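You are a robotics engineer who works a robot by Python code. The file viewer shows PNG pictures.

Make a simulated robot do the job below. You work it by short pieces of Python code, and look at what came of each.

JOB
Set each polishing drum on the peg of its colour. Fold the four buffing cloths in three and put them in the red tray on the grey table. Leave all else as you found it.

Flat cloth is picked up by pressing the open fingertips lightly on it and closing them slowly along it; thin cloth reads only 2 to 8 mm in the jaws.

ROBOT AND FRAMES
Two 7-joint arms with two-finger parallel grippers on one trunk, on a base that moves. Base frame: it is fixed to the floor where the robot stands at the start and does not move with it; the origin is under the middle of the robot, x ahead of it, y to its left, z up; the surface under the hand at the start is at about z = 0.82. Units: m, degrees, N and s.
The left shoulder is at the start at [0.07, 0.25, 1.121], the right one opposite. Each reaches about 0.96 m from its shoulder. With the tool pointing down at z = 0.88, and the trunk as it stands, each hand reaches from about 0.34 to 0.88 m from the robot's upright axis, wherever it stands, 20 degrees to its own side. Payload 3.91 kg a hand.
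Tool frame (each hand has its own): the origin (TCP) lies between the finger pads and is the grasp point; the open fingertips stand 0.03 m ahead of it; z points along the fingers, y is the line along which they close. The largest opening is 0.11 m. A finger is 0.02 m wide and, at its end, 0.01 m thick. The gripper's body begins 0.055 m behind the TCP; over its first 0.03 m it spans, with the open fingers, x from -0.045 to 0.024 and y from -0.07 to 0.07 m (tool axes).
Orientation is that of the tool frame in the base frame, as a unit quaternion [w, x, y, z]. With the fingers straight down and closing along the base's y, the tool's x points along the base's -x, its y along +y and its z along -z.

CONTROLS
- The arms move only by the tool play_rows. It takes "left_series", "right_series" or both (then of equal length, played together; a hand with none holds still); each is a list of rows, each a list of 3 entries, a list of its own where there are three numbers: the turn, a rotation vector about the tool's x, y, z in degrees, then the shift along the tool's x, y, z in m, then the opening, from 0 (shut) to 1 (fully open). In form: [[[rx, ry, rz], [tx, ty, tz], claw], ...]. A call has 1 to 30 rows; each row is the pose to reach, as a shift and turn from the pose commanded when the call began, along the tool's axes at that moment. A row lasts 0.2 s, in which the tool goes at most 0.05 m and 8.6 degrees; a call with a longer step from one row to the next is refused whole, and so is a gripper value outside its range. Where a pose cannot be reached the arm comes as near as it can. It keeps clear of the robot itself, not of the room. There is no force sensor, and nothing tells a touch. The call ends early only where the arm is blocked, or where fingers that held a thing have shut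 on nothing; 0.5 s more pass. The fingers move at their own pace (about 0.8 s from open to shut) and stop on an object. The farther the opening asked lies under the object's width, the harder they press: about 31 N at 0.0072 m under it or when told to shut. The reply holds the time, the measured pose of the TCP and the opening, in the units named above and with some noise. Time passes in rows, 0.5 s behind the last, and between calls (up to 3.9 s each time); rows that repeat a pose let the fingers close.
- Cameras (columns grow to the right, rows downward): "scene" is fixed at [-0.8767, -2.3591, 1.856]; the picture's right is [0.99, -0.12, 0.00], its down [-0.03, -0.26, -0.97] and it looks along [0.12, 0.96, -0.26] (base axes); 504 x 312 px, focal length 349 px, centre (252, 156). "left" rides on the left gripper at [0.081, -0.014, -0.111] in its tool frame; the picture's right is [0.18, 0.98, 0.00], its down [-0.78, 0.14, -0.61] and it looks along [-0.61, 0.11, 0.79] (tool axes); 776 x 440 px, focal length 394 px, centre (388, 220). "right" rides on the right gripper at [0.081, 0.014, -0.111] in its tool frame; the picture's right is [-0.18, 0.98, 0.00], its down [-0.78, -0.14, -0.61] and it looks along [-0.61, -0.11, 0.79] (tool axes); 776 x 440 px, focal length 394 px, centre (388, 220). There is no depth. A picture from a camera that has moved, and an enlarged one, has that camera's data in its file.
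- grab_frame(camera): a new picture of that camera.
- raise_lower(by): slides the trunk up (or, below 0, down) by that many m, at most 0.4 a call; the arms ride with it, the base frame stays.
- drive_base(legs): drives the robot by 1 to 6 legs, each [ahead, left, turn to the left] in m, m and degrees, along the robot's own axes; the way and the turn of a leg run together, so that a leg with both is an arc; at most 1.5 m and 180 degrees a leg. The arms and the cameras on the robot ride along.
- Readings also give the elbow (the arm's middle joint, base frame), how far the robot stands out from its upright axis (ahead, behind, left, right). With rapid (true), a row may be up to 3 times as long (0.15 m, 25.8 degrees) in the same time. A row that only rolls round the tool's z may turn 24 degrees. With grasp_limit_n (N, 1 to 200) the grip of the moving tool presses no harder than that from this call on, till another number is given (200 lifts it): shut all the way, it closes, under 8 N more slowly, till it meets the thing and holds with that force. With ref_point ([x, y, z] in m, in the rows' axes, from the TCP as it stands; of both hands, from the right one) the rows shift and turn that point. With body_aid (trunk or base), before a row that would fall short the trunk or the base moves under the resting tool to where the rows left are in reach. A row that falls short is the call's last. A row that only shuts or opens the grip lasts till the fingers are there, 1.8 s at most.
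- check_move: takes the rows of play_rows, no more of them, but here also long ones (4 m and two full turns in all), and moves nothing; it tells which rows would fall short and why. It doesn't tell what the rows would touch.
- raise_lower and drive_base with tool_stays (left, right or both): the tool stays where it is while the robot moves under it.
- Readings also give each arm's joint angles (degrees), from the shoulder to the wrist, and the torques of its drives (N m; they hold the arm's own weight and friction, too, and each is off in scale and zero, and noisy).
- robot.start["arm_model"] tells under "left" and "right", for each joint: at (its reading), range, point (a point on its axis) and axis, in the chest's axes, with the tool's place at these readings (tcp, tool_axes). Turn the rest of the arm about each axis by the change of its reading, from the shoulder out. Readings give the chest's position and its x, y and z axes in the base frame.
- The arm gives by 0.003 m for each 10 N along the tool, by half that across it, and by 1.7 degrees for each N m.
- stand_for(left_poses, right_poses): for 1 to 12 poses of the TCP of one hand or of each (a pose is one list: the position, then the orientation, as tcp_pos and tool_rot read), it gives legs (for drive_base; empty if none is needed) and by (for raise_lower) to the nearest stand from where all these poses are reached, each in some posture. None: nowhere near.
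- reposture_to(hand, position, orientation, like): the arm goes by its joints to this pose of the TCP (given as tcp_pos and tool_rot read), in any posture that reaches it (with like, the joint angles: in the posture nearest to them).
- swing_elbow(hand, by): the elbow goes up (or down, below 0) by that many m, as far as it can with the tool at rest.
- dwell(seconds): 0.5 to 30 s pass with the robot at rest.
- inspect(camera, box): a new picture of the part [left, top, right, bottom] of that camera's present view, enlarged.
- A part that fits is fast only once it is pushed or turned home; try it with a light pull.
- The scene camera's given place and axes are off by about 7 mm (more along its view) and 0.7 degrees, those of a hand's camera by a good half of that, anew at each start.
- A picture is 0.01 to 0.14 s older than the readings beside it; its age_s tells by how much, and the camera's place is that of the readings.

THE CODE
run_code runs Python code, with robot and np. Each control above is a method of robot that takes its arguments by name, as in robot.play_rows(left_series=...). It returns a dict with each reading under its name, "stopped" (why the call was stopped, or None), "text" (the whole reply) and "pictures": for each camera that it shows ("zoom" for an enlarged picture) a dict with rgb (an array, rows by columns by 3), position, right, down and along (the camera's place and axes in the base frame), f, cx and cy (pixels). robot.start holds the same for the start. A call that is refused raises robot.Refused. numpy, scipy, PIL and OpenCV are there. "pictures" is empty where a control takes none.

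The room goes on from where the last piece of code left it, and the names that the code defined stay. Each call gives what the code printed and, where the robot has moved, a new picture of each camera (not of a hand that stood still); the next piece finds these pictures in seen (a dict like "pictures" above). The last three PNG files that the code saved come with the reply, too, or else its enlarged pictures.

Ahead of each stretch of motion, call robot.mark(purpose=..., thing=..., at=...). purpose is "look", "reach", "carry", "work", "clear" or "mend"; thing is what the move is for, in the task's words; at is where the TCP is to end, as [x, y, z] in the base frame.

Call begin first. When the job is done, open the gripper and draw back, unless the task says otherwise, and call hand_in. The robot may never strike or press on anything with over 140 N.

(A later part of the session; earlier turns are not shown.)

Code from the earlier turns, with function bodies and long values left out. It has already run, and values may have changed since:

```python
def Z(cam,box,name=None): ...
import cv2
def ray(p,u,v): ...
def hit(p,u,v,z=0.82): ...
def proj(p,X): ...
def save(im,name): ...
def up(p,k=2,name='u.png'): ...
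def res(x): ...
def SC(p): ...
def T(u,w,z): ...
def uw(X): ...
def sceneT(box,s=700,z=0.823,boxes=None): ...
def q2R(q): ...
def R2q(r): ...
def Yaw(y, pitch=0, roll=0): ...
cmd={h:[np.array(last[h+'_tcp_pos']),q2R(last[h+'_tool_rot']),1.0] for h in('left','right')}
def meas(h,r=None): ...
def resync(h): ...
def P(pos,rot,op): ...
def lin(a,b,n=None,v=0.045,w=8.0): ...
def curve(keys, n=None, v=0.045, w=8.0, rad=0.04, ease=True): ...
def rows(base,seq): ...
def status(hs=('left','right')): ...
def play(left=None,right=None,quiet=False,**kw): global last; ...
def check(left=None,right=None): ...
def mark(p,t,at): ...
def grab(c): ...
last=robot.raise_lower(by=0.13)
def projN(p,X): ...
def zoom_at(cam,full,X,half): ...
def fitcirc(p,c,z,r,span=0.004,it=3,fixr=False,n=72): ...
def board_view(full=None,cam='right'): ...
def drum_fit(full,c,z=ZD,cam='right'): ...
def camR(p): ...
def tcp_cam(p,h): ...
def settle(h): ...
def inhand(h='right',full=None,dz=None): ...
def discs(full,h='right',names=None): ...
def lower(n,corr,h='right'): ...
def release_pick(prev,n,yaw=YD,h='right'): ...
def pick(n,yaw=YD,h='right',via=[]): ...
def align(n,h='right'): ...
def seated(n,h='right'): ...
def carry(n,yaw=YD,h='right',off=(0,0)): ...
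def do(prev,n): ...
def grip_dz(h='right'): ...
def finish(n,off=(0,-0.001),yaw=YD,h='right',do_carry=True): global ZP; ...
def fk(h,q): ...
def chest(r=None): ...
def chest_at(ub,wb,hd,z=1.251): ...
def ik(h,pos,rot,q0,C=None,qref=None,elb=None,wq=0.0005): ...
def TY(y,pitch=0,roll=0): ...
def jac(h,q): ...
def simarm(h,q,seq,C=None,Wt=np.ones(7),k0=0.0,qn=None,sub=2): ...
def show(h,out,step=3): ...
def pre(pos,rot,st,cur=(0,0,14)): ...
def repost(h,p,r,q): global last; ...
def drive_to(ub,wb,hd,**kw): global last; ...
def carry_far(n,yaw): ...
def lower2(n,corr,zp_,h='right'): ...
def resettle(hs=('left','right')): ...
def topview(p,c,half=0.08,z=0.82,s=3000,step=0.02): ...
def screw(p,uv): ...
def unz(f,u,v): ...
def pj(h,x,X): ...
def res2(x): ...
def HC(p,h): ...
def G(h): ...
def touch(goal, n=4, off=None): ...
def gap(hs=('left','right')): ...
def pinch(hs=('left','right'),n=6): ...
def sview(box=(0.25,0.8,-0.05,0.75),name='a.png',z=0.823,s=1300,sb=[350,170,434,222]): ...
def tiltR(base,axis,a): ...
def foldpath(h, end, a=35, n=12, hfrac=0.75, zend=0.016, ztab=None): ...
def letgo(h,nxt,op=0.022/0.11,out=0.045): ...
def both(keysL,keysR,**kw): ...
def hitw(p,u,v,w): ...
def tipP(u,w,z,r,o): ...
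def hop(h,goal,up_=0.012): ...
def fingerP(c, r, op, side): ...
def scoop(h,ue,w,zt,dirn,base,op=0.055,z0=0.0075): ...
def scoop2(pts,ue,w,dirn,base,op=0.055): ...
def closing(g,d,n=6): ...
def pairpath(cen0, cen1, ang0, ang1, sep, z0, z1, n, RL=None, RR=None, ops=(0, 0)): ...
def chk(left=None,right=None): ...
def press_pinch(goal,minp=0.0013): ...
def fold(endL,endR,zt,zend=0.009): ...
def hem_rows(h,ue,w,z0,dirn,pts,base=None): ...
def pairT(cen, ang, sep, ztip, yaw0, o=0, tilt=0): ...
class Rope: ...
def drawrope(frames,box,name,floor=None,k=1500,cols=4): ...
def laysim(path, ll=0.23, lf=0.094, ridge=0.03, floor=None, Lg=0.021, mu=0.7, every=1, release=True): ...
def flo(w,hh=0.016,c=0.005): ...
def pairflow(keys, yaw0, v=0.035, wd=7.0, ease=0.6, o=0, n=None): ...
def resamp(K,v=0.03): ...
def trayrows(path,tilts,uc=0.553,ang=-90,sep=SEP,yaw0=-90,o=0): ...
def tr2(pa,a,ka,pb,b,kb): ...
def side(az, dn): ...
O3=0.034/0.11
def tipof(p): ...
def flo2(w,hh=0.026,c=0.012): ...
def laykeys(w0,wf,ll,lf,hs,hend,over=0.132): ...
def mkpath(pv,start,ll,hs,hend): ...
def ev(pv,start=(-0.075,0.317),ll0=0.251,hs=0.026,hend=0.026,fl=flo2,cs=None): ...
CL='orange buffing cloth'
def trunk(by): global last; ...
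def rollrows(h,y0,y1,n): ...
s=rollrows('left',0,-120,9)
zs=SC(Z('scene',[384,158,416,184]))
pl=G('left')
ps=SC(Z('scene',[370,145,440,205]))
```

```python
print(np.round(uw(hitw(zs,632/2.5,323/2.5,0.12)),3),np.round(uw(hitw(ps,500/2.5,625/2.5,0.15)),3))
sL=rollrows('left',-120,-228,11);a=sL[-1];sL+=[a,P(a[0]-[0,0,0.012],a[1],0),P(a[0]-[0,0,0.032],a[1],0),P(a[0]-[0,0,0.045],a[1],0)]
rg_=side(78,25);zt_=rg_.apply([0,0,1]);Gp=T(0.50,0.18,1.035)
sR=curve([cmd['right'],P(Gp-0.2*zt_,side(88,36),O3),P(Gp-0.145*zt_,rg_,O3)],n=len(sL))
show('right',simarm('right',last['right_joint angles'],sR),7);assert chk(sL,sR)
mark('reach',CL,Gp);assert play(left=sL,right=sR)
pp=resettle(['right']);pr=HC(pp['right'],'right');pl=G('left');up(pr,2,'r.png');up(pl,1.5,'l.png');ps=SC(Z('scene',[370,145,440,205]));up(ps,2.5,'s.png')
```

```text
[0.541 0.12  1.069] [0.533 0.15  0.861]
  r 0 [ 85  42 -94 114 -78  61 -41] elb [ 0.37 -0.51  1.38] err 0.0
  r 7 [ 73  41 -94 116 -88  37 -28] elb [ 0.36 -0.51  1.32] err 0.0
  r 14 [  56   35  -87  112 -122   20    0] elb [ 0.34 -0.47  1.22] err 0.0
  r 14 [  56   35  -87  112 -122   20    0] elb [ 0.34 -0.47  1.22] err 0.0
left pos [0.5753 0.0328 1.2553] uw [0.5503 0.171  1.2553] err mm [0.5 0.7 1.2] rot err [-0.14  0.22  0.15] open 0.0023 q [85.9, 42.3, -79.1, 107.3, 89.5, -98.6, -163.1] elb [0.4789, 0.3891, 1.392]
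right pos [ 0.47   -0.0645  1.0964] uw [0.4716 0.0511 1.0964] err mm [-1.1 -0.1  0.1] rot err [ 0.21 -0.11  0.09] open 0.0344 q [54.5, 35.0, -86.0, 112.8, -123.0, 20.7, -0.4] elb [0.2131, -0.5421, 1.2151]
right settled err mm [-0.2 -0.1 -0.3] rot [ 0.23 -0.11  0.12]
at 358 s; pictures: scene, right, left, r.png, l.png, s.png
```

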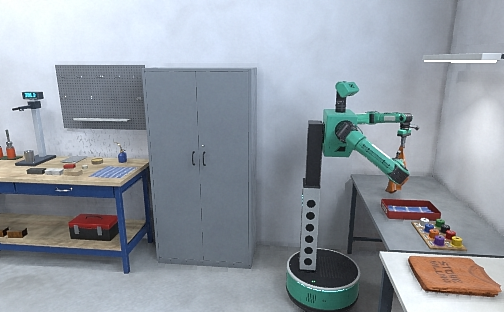

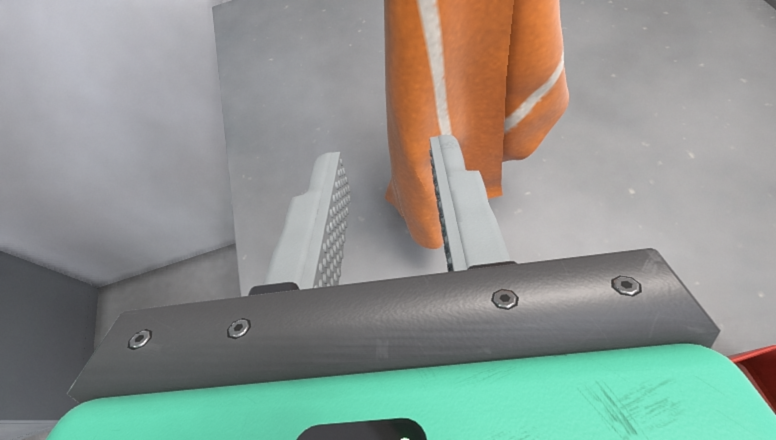

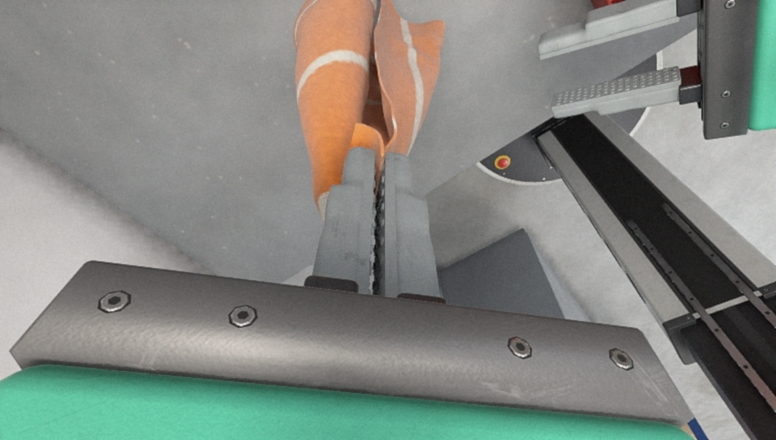

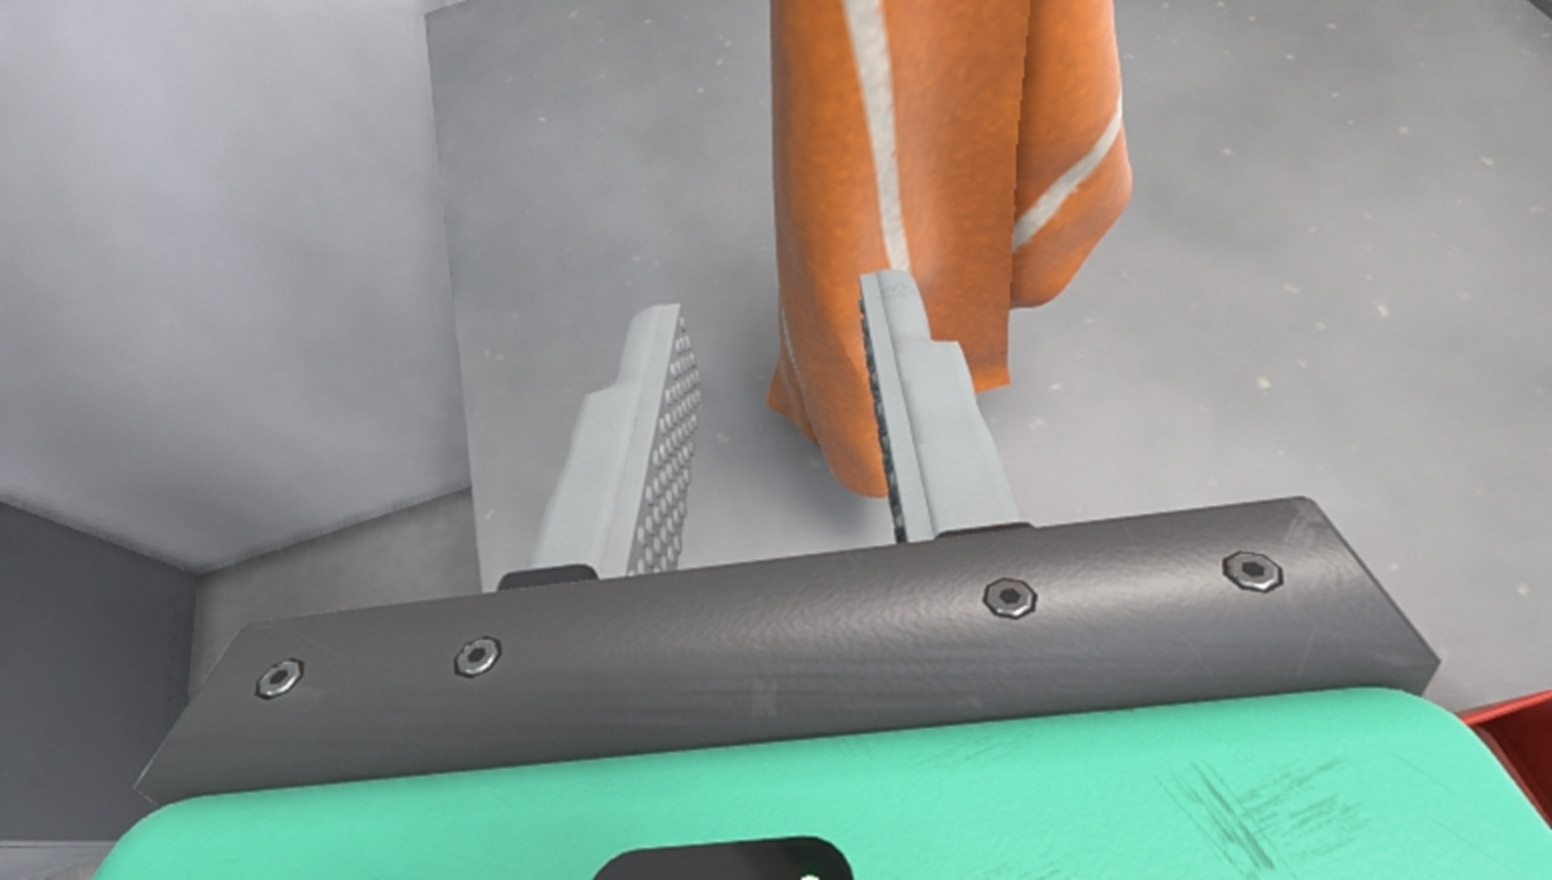

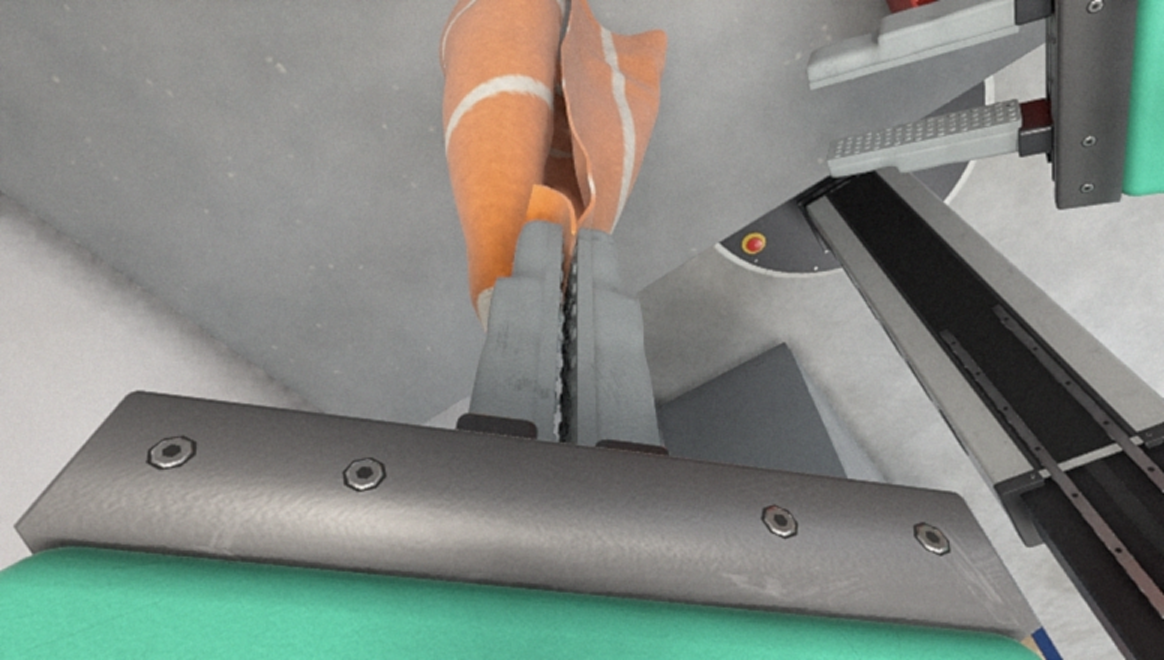

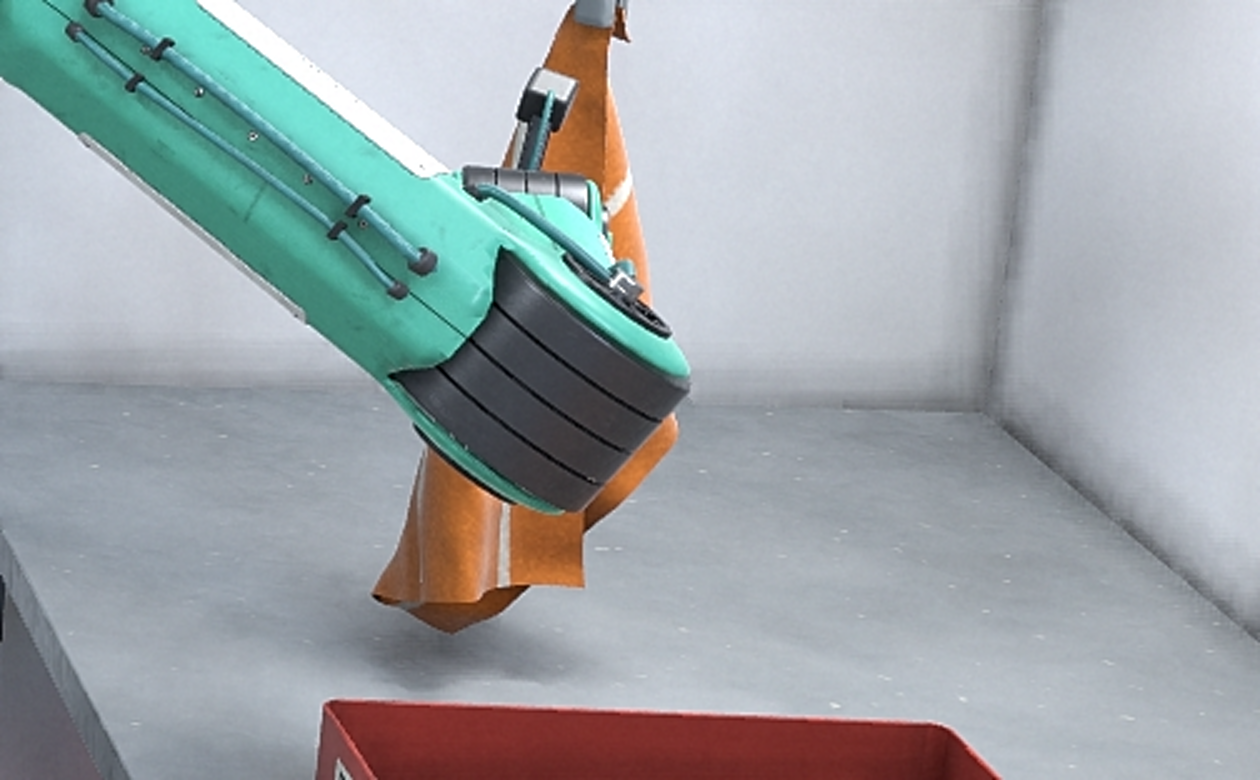

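```python
zr=HC(Z('right',[340,0,520,150]),'right');up(zr,1.5,'r.png');print(np.round(uw(pr['position']),3))
ax=np.array([0.55,0.17])
def rot2(X,deg,dz=-0.045):
    x=uw(X);a=np.radians(deg);d=x[:2]-ax;return np.r_[ax+[np.cos(a)*d[0]-np.sin(a)*d[1],np.sin(a)*d[0]+np.cos(a)*d[1]],x[2]+dz]
for nm,px in(('corner',(632,323)),('apex',(317,292))):
    for w_ in(0.09,0.11,0.13,0.15,0.17):
        X=hitw(zs,px[0]/2.5,px[1]/2.5,w_);Y=rot2(X,-108);print(nm,np.round(uw(X),3),'->',np.round(Y,3),'right px x2',np.round(2*proj(pr,T(*Y))),'d',round(np.linalg.norm(uw(X)-[0.55,0.17,1.27]),3))
for px in[(772,5),(775,150),(1030,5),(1115,5)]:
    o,d=ray(pr,px[0]/2,px[1]/2);print(px,[np.round(uw(hitw(pr,px[0]/2,px[1]/2,w_)),3).tolist() for w_ in(0.14,0.17,0.2)])
```

```text
[ 0.473 -0.017  1.216]
corner [0.531 0.09  1.078] -> [0.48  0.212 1.033] right px x2 [697. 111.] d 0.209
corner [0.538 0.11  1.072] -> [0.497 0.2   1.027] right px x2 [757. 133.] d 0.207
corner [0.544 0.13  1.066] -> [0.514 0.188 1.021] right px x2 [817. 154.] d 0.208
corner [0.55 0.15 1.06] -> [0.531 0.176 1.015] right px x2 [877. 175.] d 0.211
corner [0.556 0.17  1.054] -> [0.548 0.164 1.009] right px x2 [938. 197.] d 0.216
apex [0.455 0.09  1.084] -> [0.503 0.285 1.039] right px x2 [710. -42.] d 0.224
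apex [0.461 0.11  1.078] -> [0.52  0.273 1.033] right px x2 [764. -25.] d 0.22
apex [0.467 0.13  1.072] -> [0.538 0.262 1.027] right px x2 [818.  -7.] d 0.219
apex [0.472 0.15  1.066] -> [0.555 0.25  1.021] right px x2 [872.  11.] d 0.22
apex [0.478 0.17  1.06 ] -> [0.572 0.238 1.015] right px x2 [926.  29.] d 0.222
(772, 5) [[0.499, 0.14, 1.11], [0.504, 0.17, 1.09], [0.509, 0.2, 1.07]]
(775, 150) [[0.494, 0.14, 1.072], [0.498, 0.17, 1.045], [0.502, 0.2, 1.018]]
(1030, 5) [[0.559, 0.14, 1.09], [0.576, 0.17, 1.065], [0.593, 0.2, 1.041]]
(1115, 5) [[0.582, 0.14, 1.082], [0.603, 0.17, 1.056], [0.624, 0.2, 1.03]]
at 358 s; pictures: r.png
```

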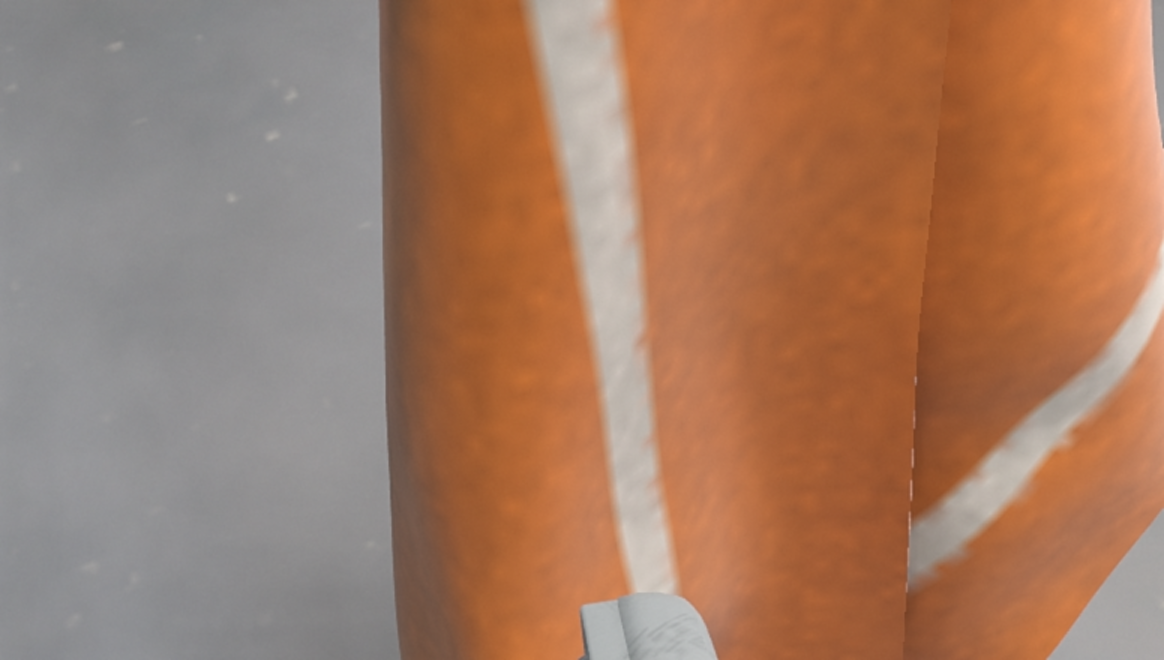

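```python
s=rollrows('left',-228,-188,5);assert chk(s);mark('mend',CL,s[-1][0]);assert play(left=s,quiet=True)
pr=G('right');pl=G('left');up(pr,2,'r.png');up(pl,1.5,'l.png');ps=SC(Z('scene',[370,145,440,205]));up(ps,2.5,'s.png')
```

```text
at 363 s; pictures: scene, left, r.png, l.png, s.png
```

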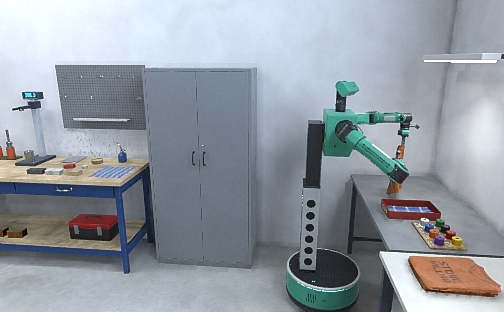

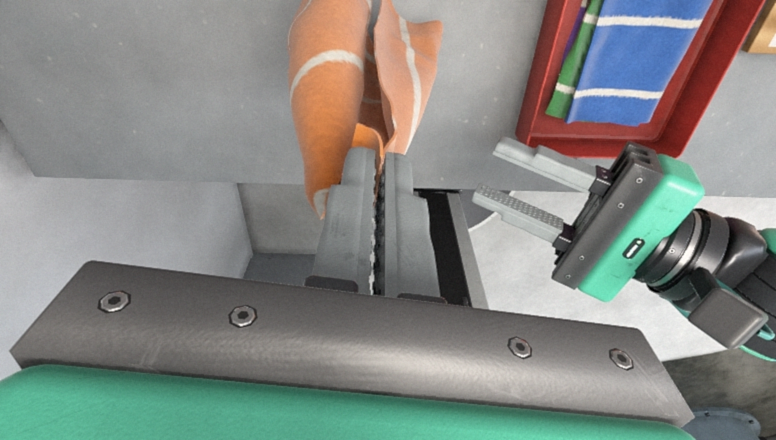

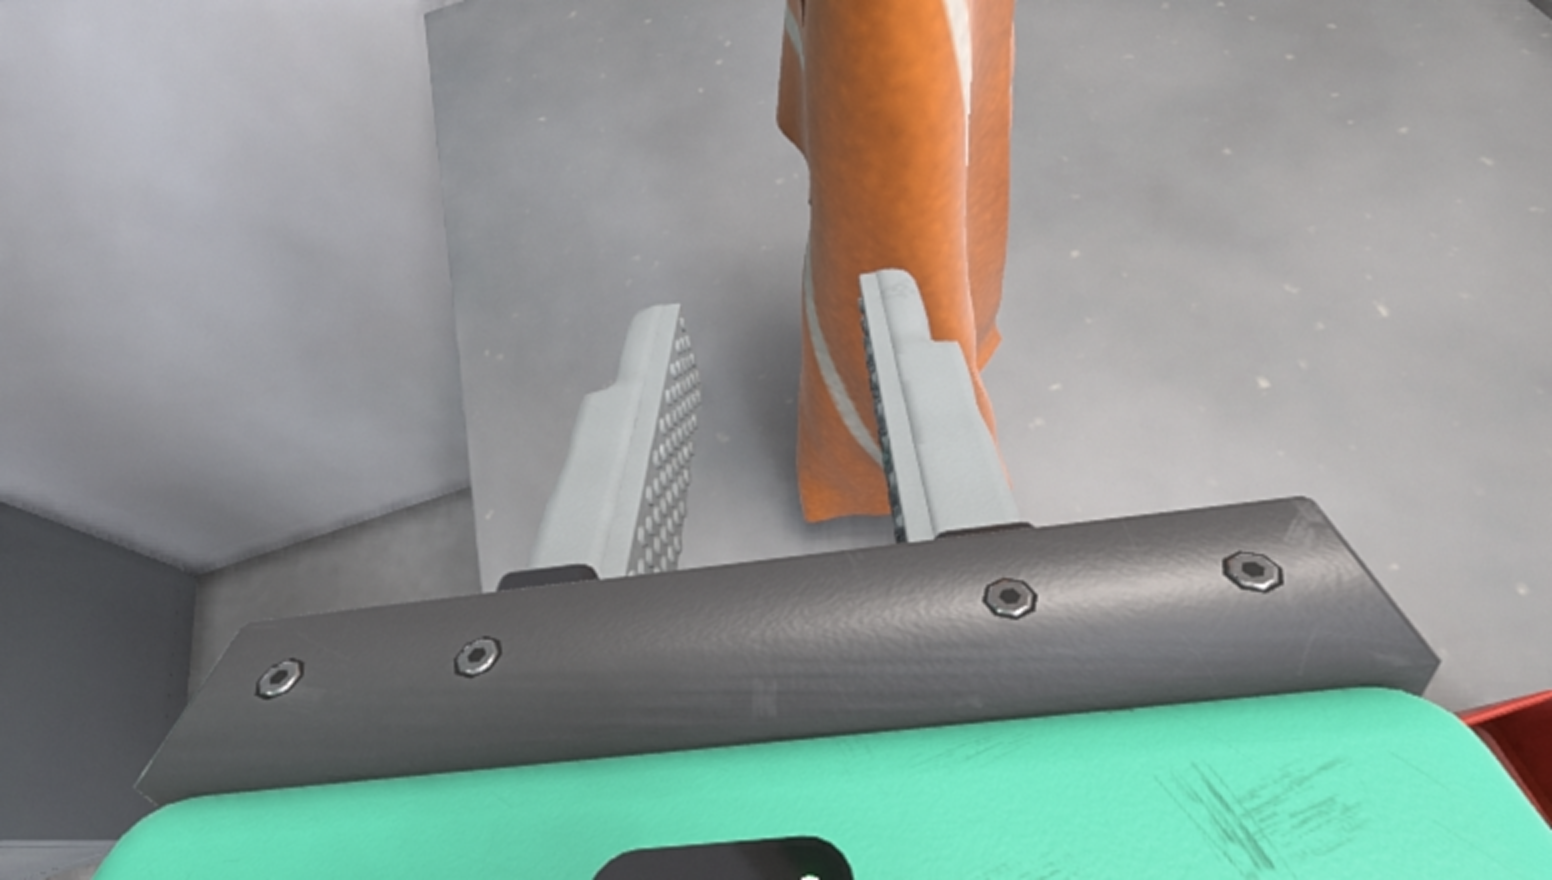

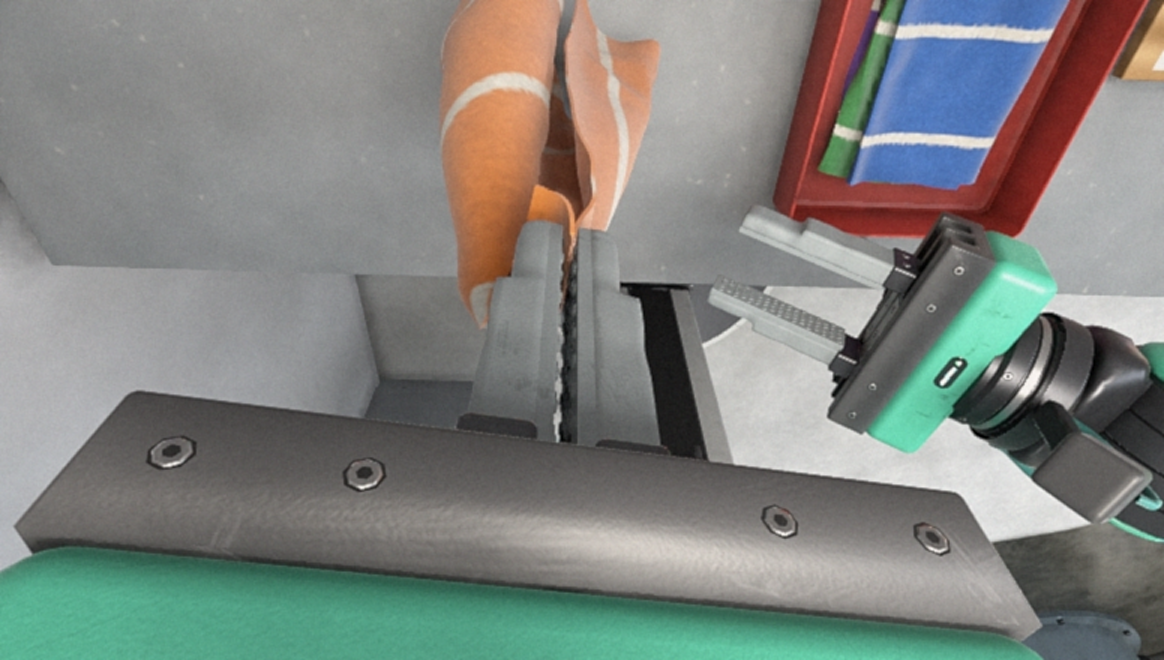

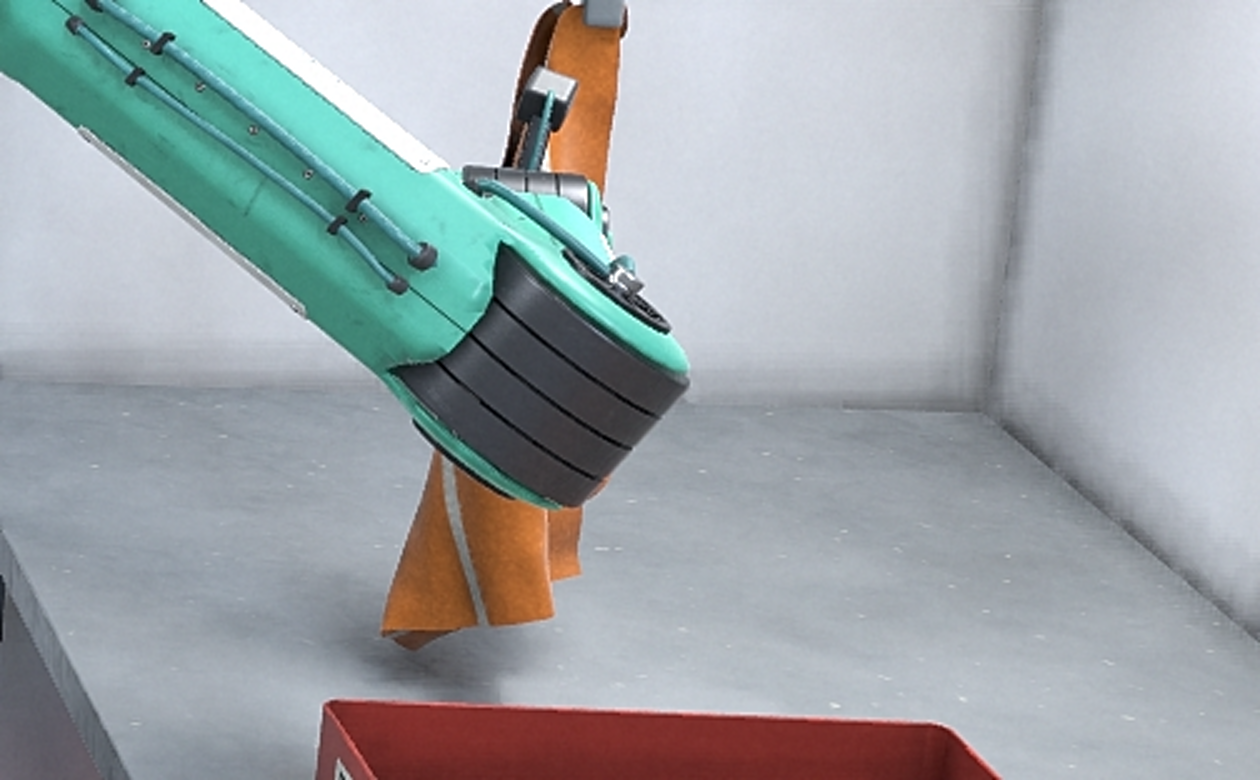

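```python
zr=HC(Z('right',[360,0,460,130]),'right');up(zr,2,'r.png')
for nm,px in(('corner',(632,323)),('apex',(317,292))):
    for w_ in(0.09,0.11,0.13,0.15):
        X=hitw(zs,px[0]/2.5,px[1]/2.5,w_);Y=rot2(X,-68);print(nm,np.round(uw(X),3),'->',np.round(Y,3),'right px x2',np.round(2*proj(pr,T(*Y))),'left x1.5',np.round(1.5*proj(pl,T(*Y))))
print(tr2(pr,(778,125),2,pl,(484,325),1.5))
up(Z('scene',[388,140,412,170]),2,'s.png');pr=G('right');up(pr,2,'a.png')
```

```text
corner [0.531 0.09  1.078] -> [0.469 0.157 1.033] right px x2 [704. 237.] left x1.5 [591. 213.]
corner [0.538 0.11  1.072] -> [0.49  0.159 1.027] right px x2 [770. 225.] left x1.5 [590. 176.]
corner [0.544 0.13  1.066] -> [0.511 0.161 1.021] right px x2 [833. 213.] left x1.5 [589. 138.]
corner [0.55 0.15 1.06] -> [0.532 0.162 1.015] right px x2 [892. 203.] left x1.5 [588.  98.]
apex [0.455 0.09  1.084] -> [0.44  0.228 1.039] right px x2 [576. 106.] left x1.5 [477. 254.]
apex [0.461 0.11  1.078] -> [0.461 0.23  1.033] right px x2 [636.  97.] left x1.5 [473. 220.]
apex [0.467 0.13  1.072] -> [0.482 0.232 1.027] right px x2 [695.  89.] left x1.5 [468. 184.]
apex [0.472 0.15  1.066] -> [0.502 0.234 1.021] right px x2 [750.  81.] left x1.5 [463. 147.]
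(array([0.471, 0.187, 1.088]), [array([-71.4, -55.3]), array([ 35.7, -46.5])])
at 364 s; pictures: r.png, s.png, a.png
```

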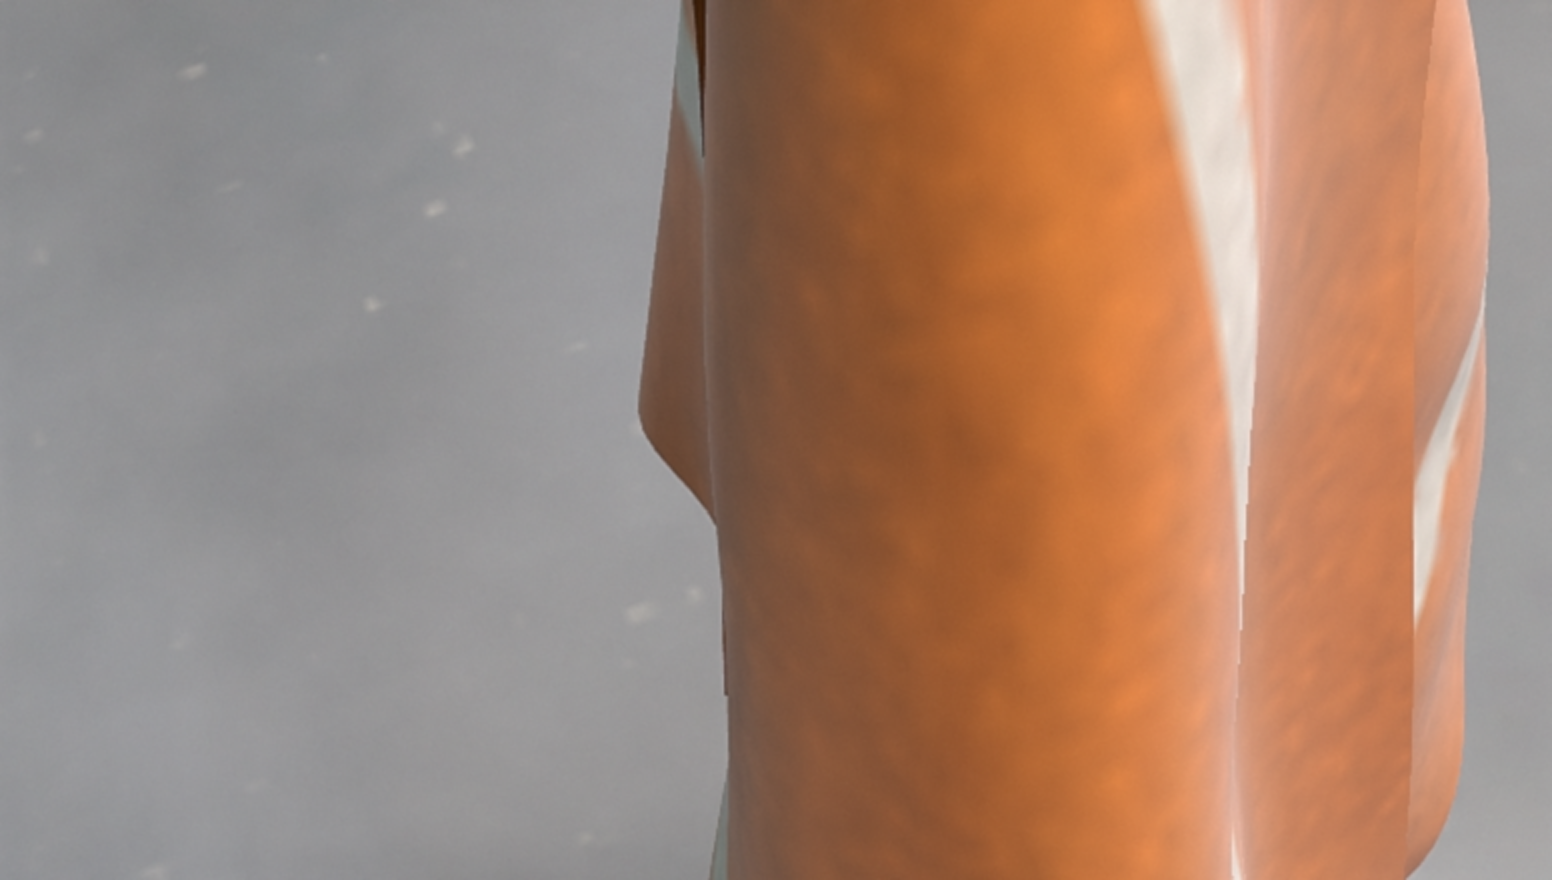

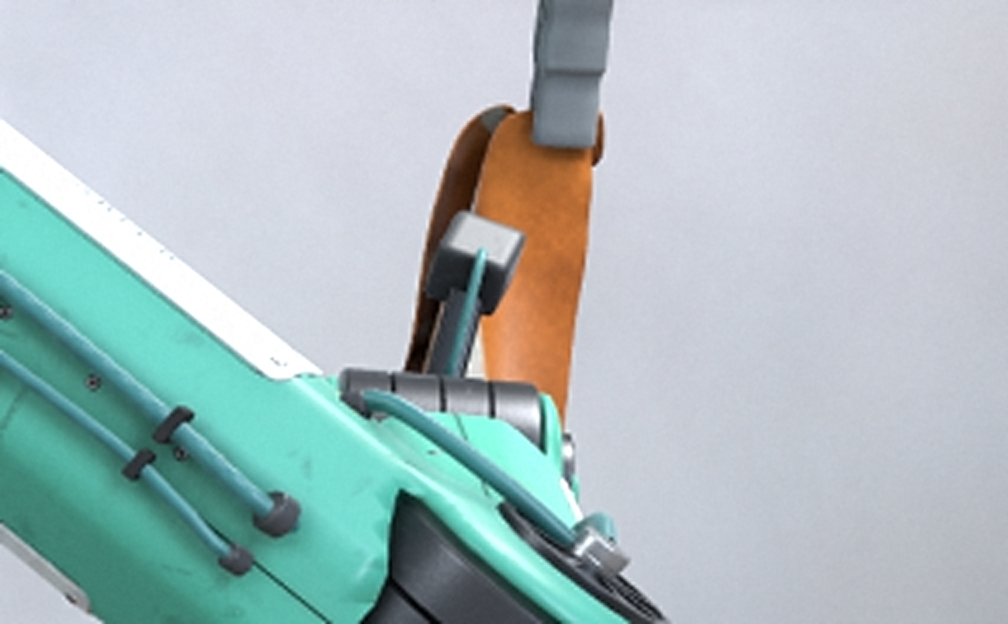

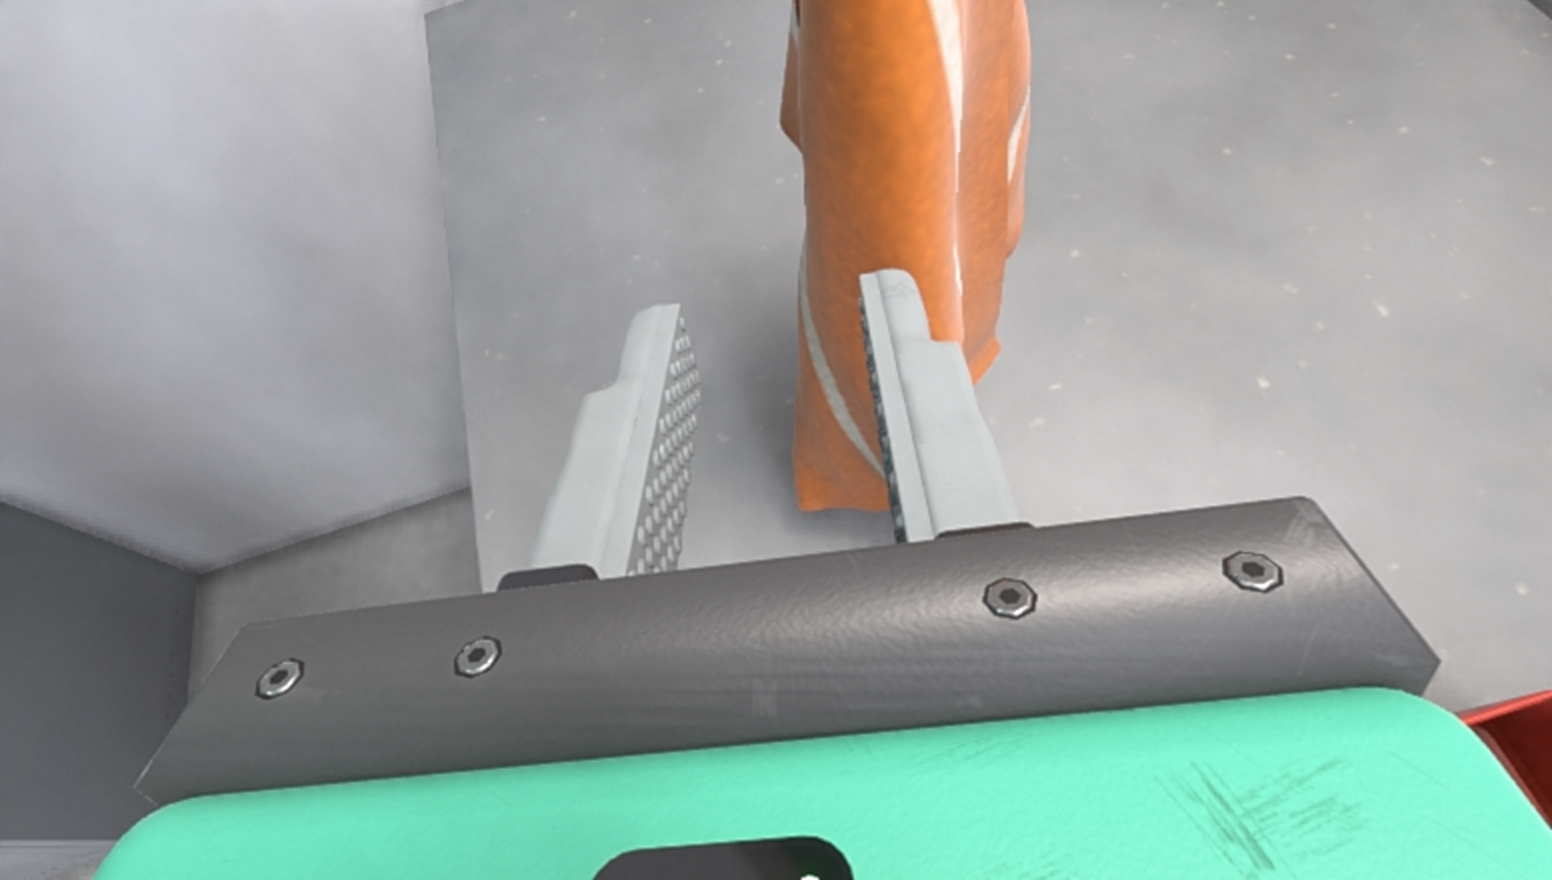

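```python
rg_=side(80,25)
t1=tipP(0.462,0.192,0.982,rg_,O3);t2=tipP(0.517,0.190,0.982,rg_,O3);t3=tipP(0.525,0.190,1.035,rg_,O3)
s1=curve([cmd['right'],tipP(0.455,0.15,1.01,rg_,O3),t1,t2],v=0.025,rad=0.02);s2=lin(t2,t3,v=0.02)
show('right',simarm('right',last['right_joint angles'],s1+s2),3);print(chk(None,s1+s2))
```

```text
r 0 [  54   34  -87  111 -123   20   -1] elb [ 0.34 -0.46  1.21] err 0.0
  r 3 [  49   26  -87  104 -128   19   -2] elb [ 0.34 -0.42  1.17] err 0.0
  r 6 [  47   18  -89   94 -129   16   -3] elb [ 0.35 -0.36  1.15] err 0.0
  r 9 [  61   14 -103   85 -112    4   -7] elb [ 0.4  -0.34  1.22] err 0.0
  r 12 [  62   16  -98   90 -113   11   -5] elb [ 0.41 -0.35  1.23] err 0.0
  r 12 [  62   16  -98   90 -113   11   -5] elb [ 0.41 -0.35  1.23] err 0.0
True
at 364 s; pictures: scene
```

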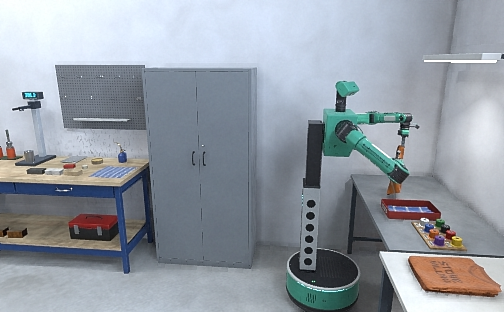

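```python
rg_=side(80,30)
t1=tipP(0.460,0.190,0.978,rg_,O3);t2=tipP(0.515,0.188,0.978,rg_,O3)
s1=curve([cmd['right'],tipP(0.452,0.15,1.005,rg_,O3),t1,t2],v=0.025,rad=0.02)
assert chk(None,s1);mark('reach',CL,t2[0]);assert play(right=s1)
pr=G('right');pl=G('left');up(pr,2,'r.png');up(pl,1.5,'l.png')
```

```text
right pos [0.5344 0.035  0.994 ] uw [0.5101 0.1632 0.994 ] err mm [-0.2  0.9  1. ] rot err [ 0.34  0.07 -0.23] open 0.0344 q [56.6, 14.8, -95.7, 87.2, -117.6, 15.3, -5.6] elb [0.292, -0.428, 1.1929]
at 368 s; pictures: scene, right, r.png, l.png
```

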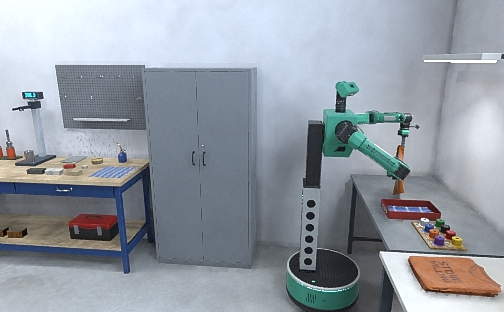

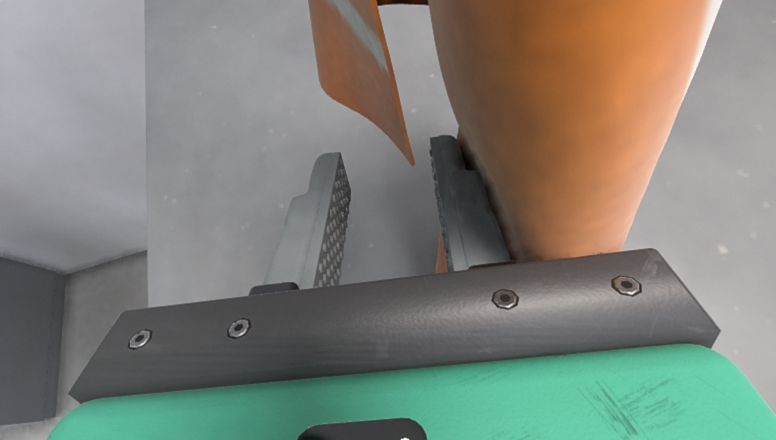

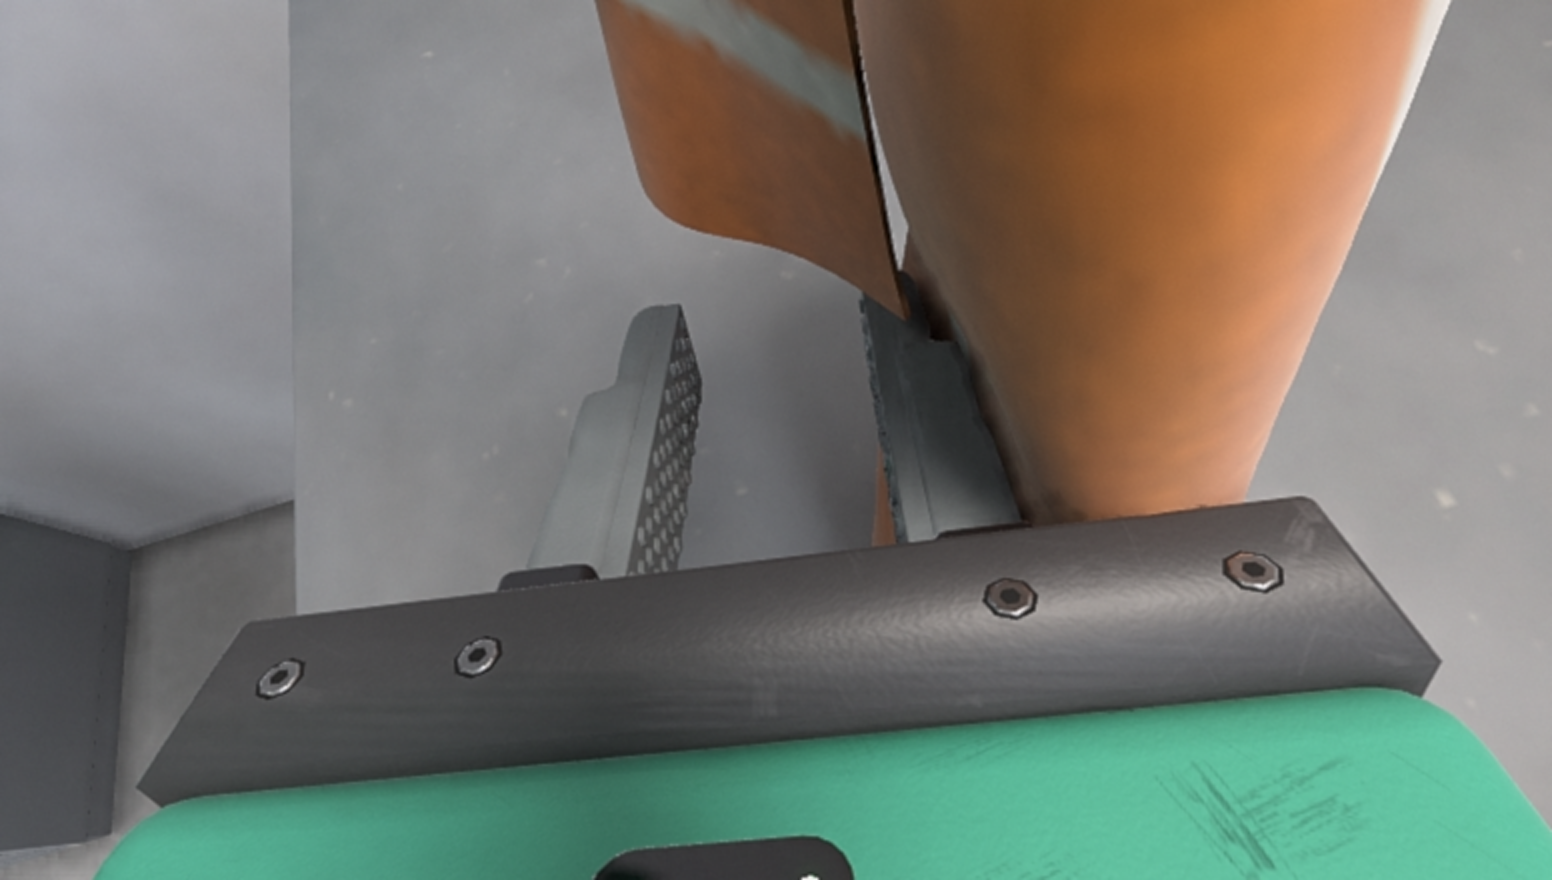

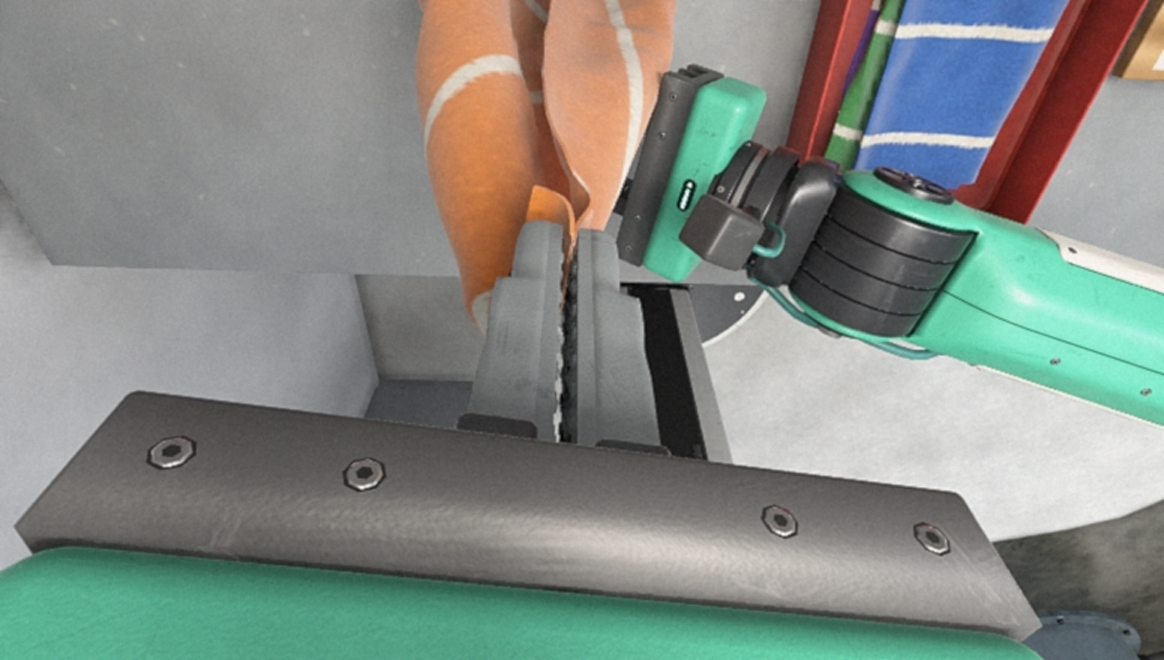

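```python
ims=[]
for i in range(4):
    pr=G('right');ims.append(pr['rgb'][:300,220:620])
save(cv2.resize(np.vstack([np.hstack(ims[:2]),np.hstack(ims[2:])]),None,fx=1.7,fy=1.7),'r.png')
tp,tr=tcp_cam(grab('right'),'right')
for nm,px in(('corner',(414,164)),('long',(372,122)),('long2',(325,93)),('s3',(386,70))):
    print(nm,[np.round(rg_.inv().apply(hit(pr,*px,z)-tp),3).tolist() for z in((1.02,1.03) if nm!='s3' else (1.065,1.075))],np.round(uw(hit(pr,*px,1.025 if nm!='s3' else 1.07)),3))
```

```text
corner [[0.024, 0.012, -0.012], [0.029, 0.012, -0.022]] [0.522 0.16  1.025]
long [[0.032, 0.001, 0.003], [0.037, 0.002, -0.009]] [0.515 0.178 1.025]
long2 [[0.039, -0.014, 0.015], [0.043, -0.011, 0.002]] [0.503 0.193 1.025]
s3 [[0.059, 0.01, -0.04], [0.063, 0.011, -0.053]] [0.519 0.152 1.07 ]
at 371 s; pictures: r.png
```

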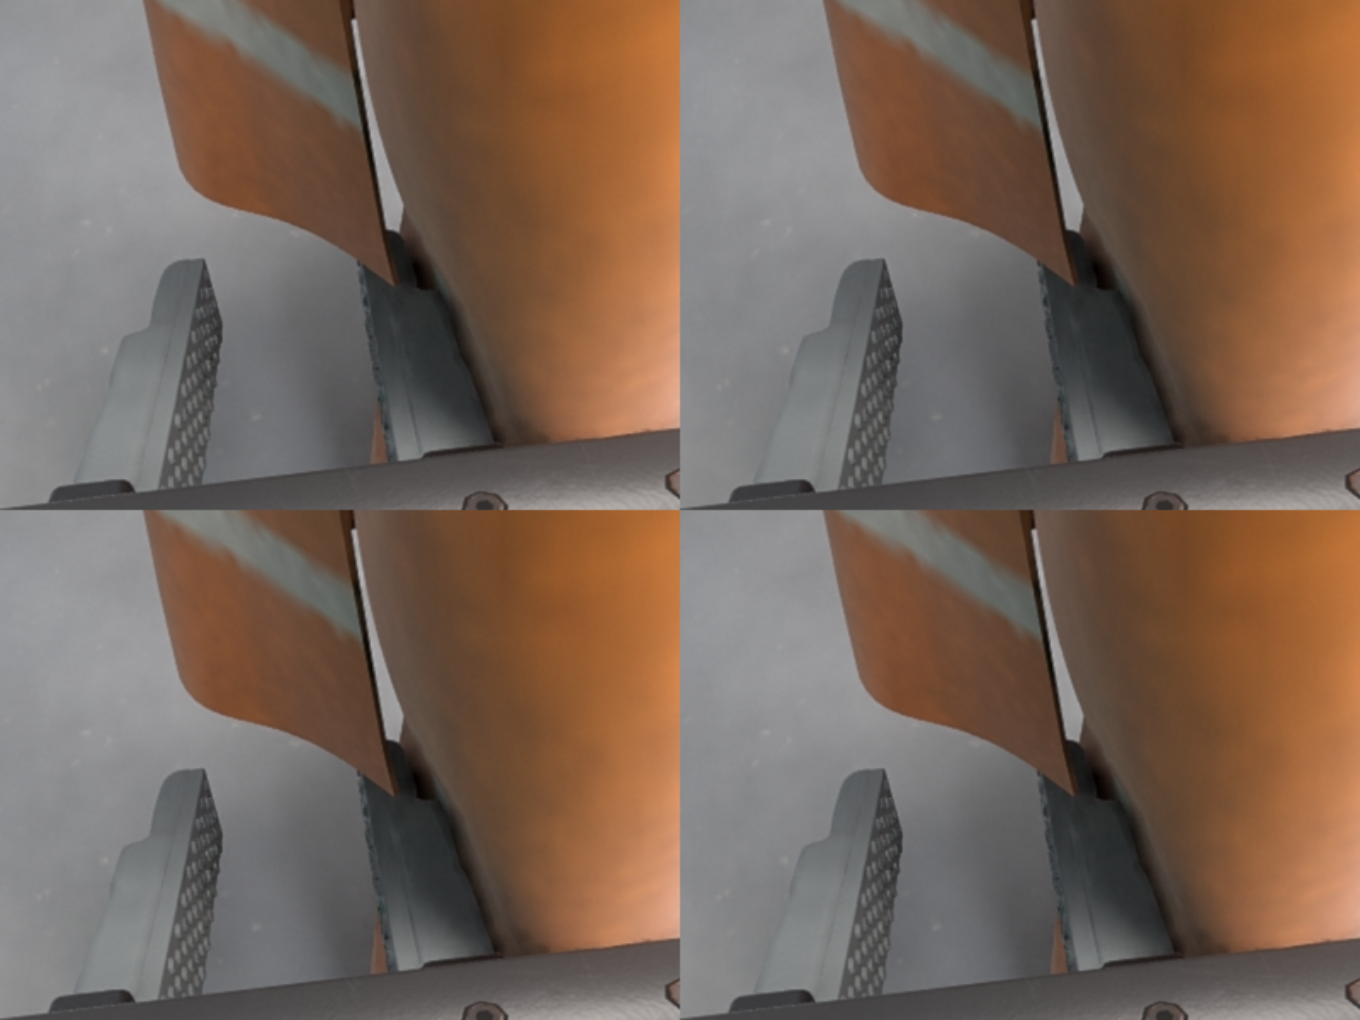

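```python
O5=0.05/0.11;yv=rg_.apply([0,1,0]);a=cmd['right'];print(np.round(uw(yv),2))
k1=P(a[0]+yv*(0.028-0.008),rg_,O5);k2=P(k1[0]+yv*0.006+[0,0,0.056],rg_,O5)
s=[P(a[0]+yv*0.006,rg_,(O3+O5)/2),P(a[0]+yv*0.015,rg_,O5),P(k1[0]+[0,0,0.008],rg_,O5),P(k1[0]+yv*0.003+[0,0,0.028],rg_,O5),P(k1[0]+yv*0.005+[0,0,0.047],rg_,O5),k2]
assert chk(None,s);mark('reach',CL,k2[0]);assert play(right=s)
pr=G('right');up(pr,2,'r.png')
```

```text
[ 0.98 -0.17  0.  ]
right pos [0.5577 0.0238 1.0503] uw [0.5354 0.158  1.0503] err mm [-0.7  0.3  1.3] rot err [0.4  0.02 0.31] open 0.0502 q [64.4, 16.0, -96.9, 89.8, -109.4, 16.6, -6.7] elb [0.314, -0.4421, 1.239]
at 374 s; pictures: scene, right, r.png
```

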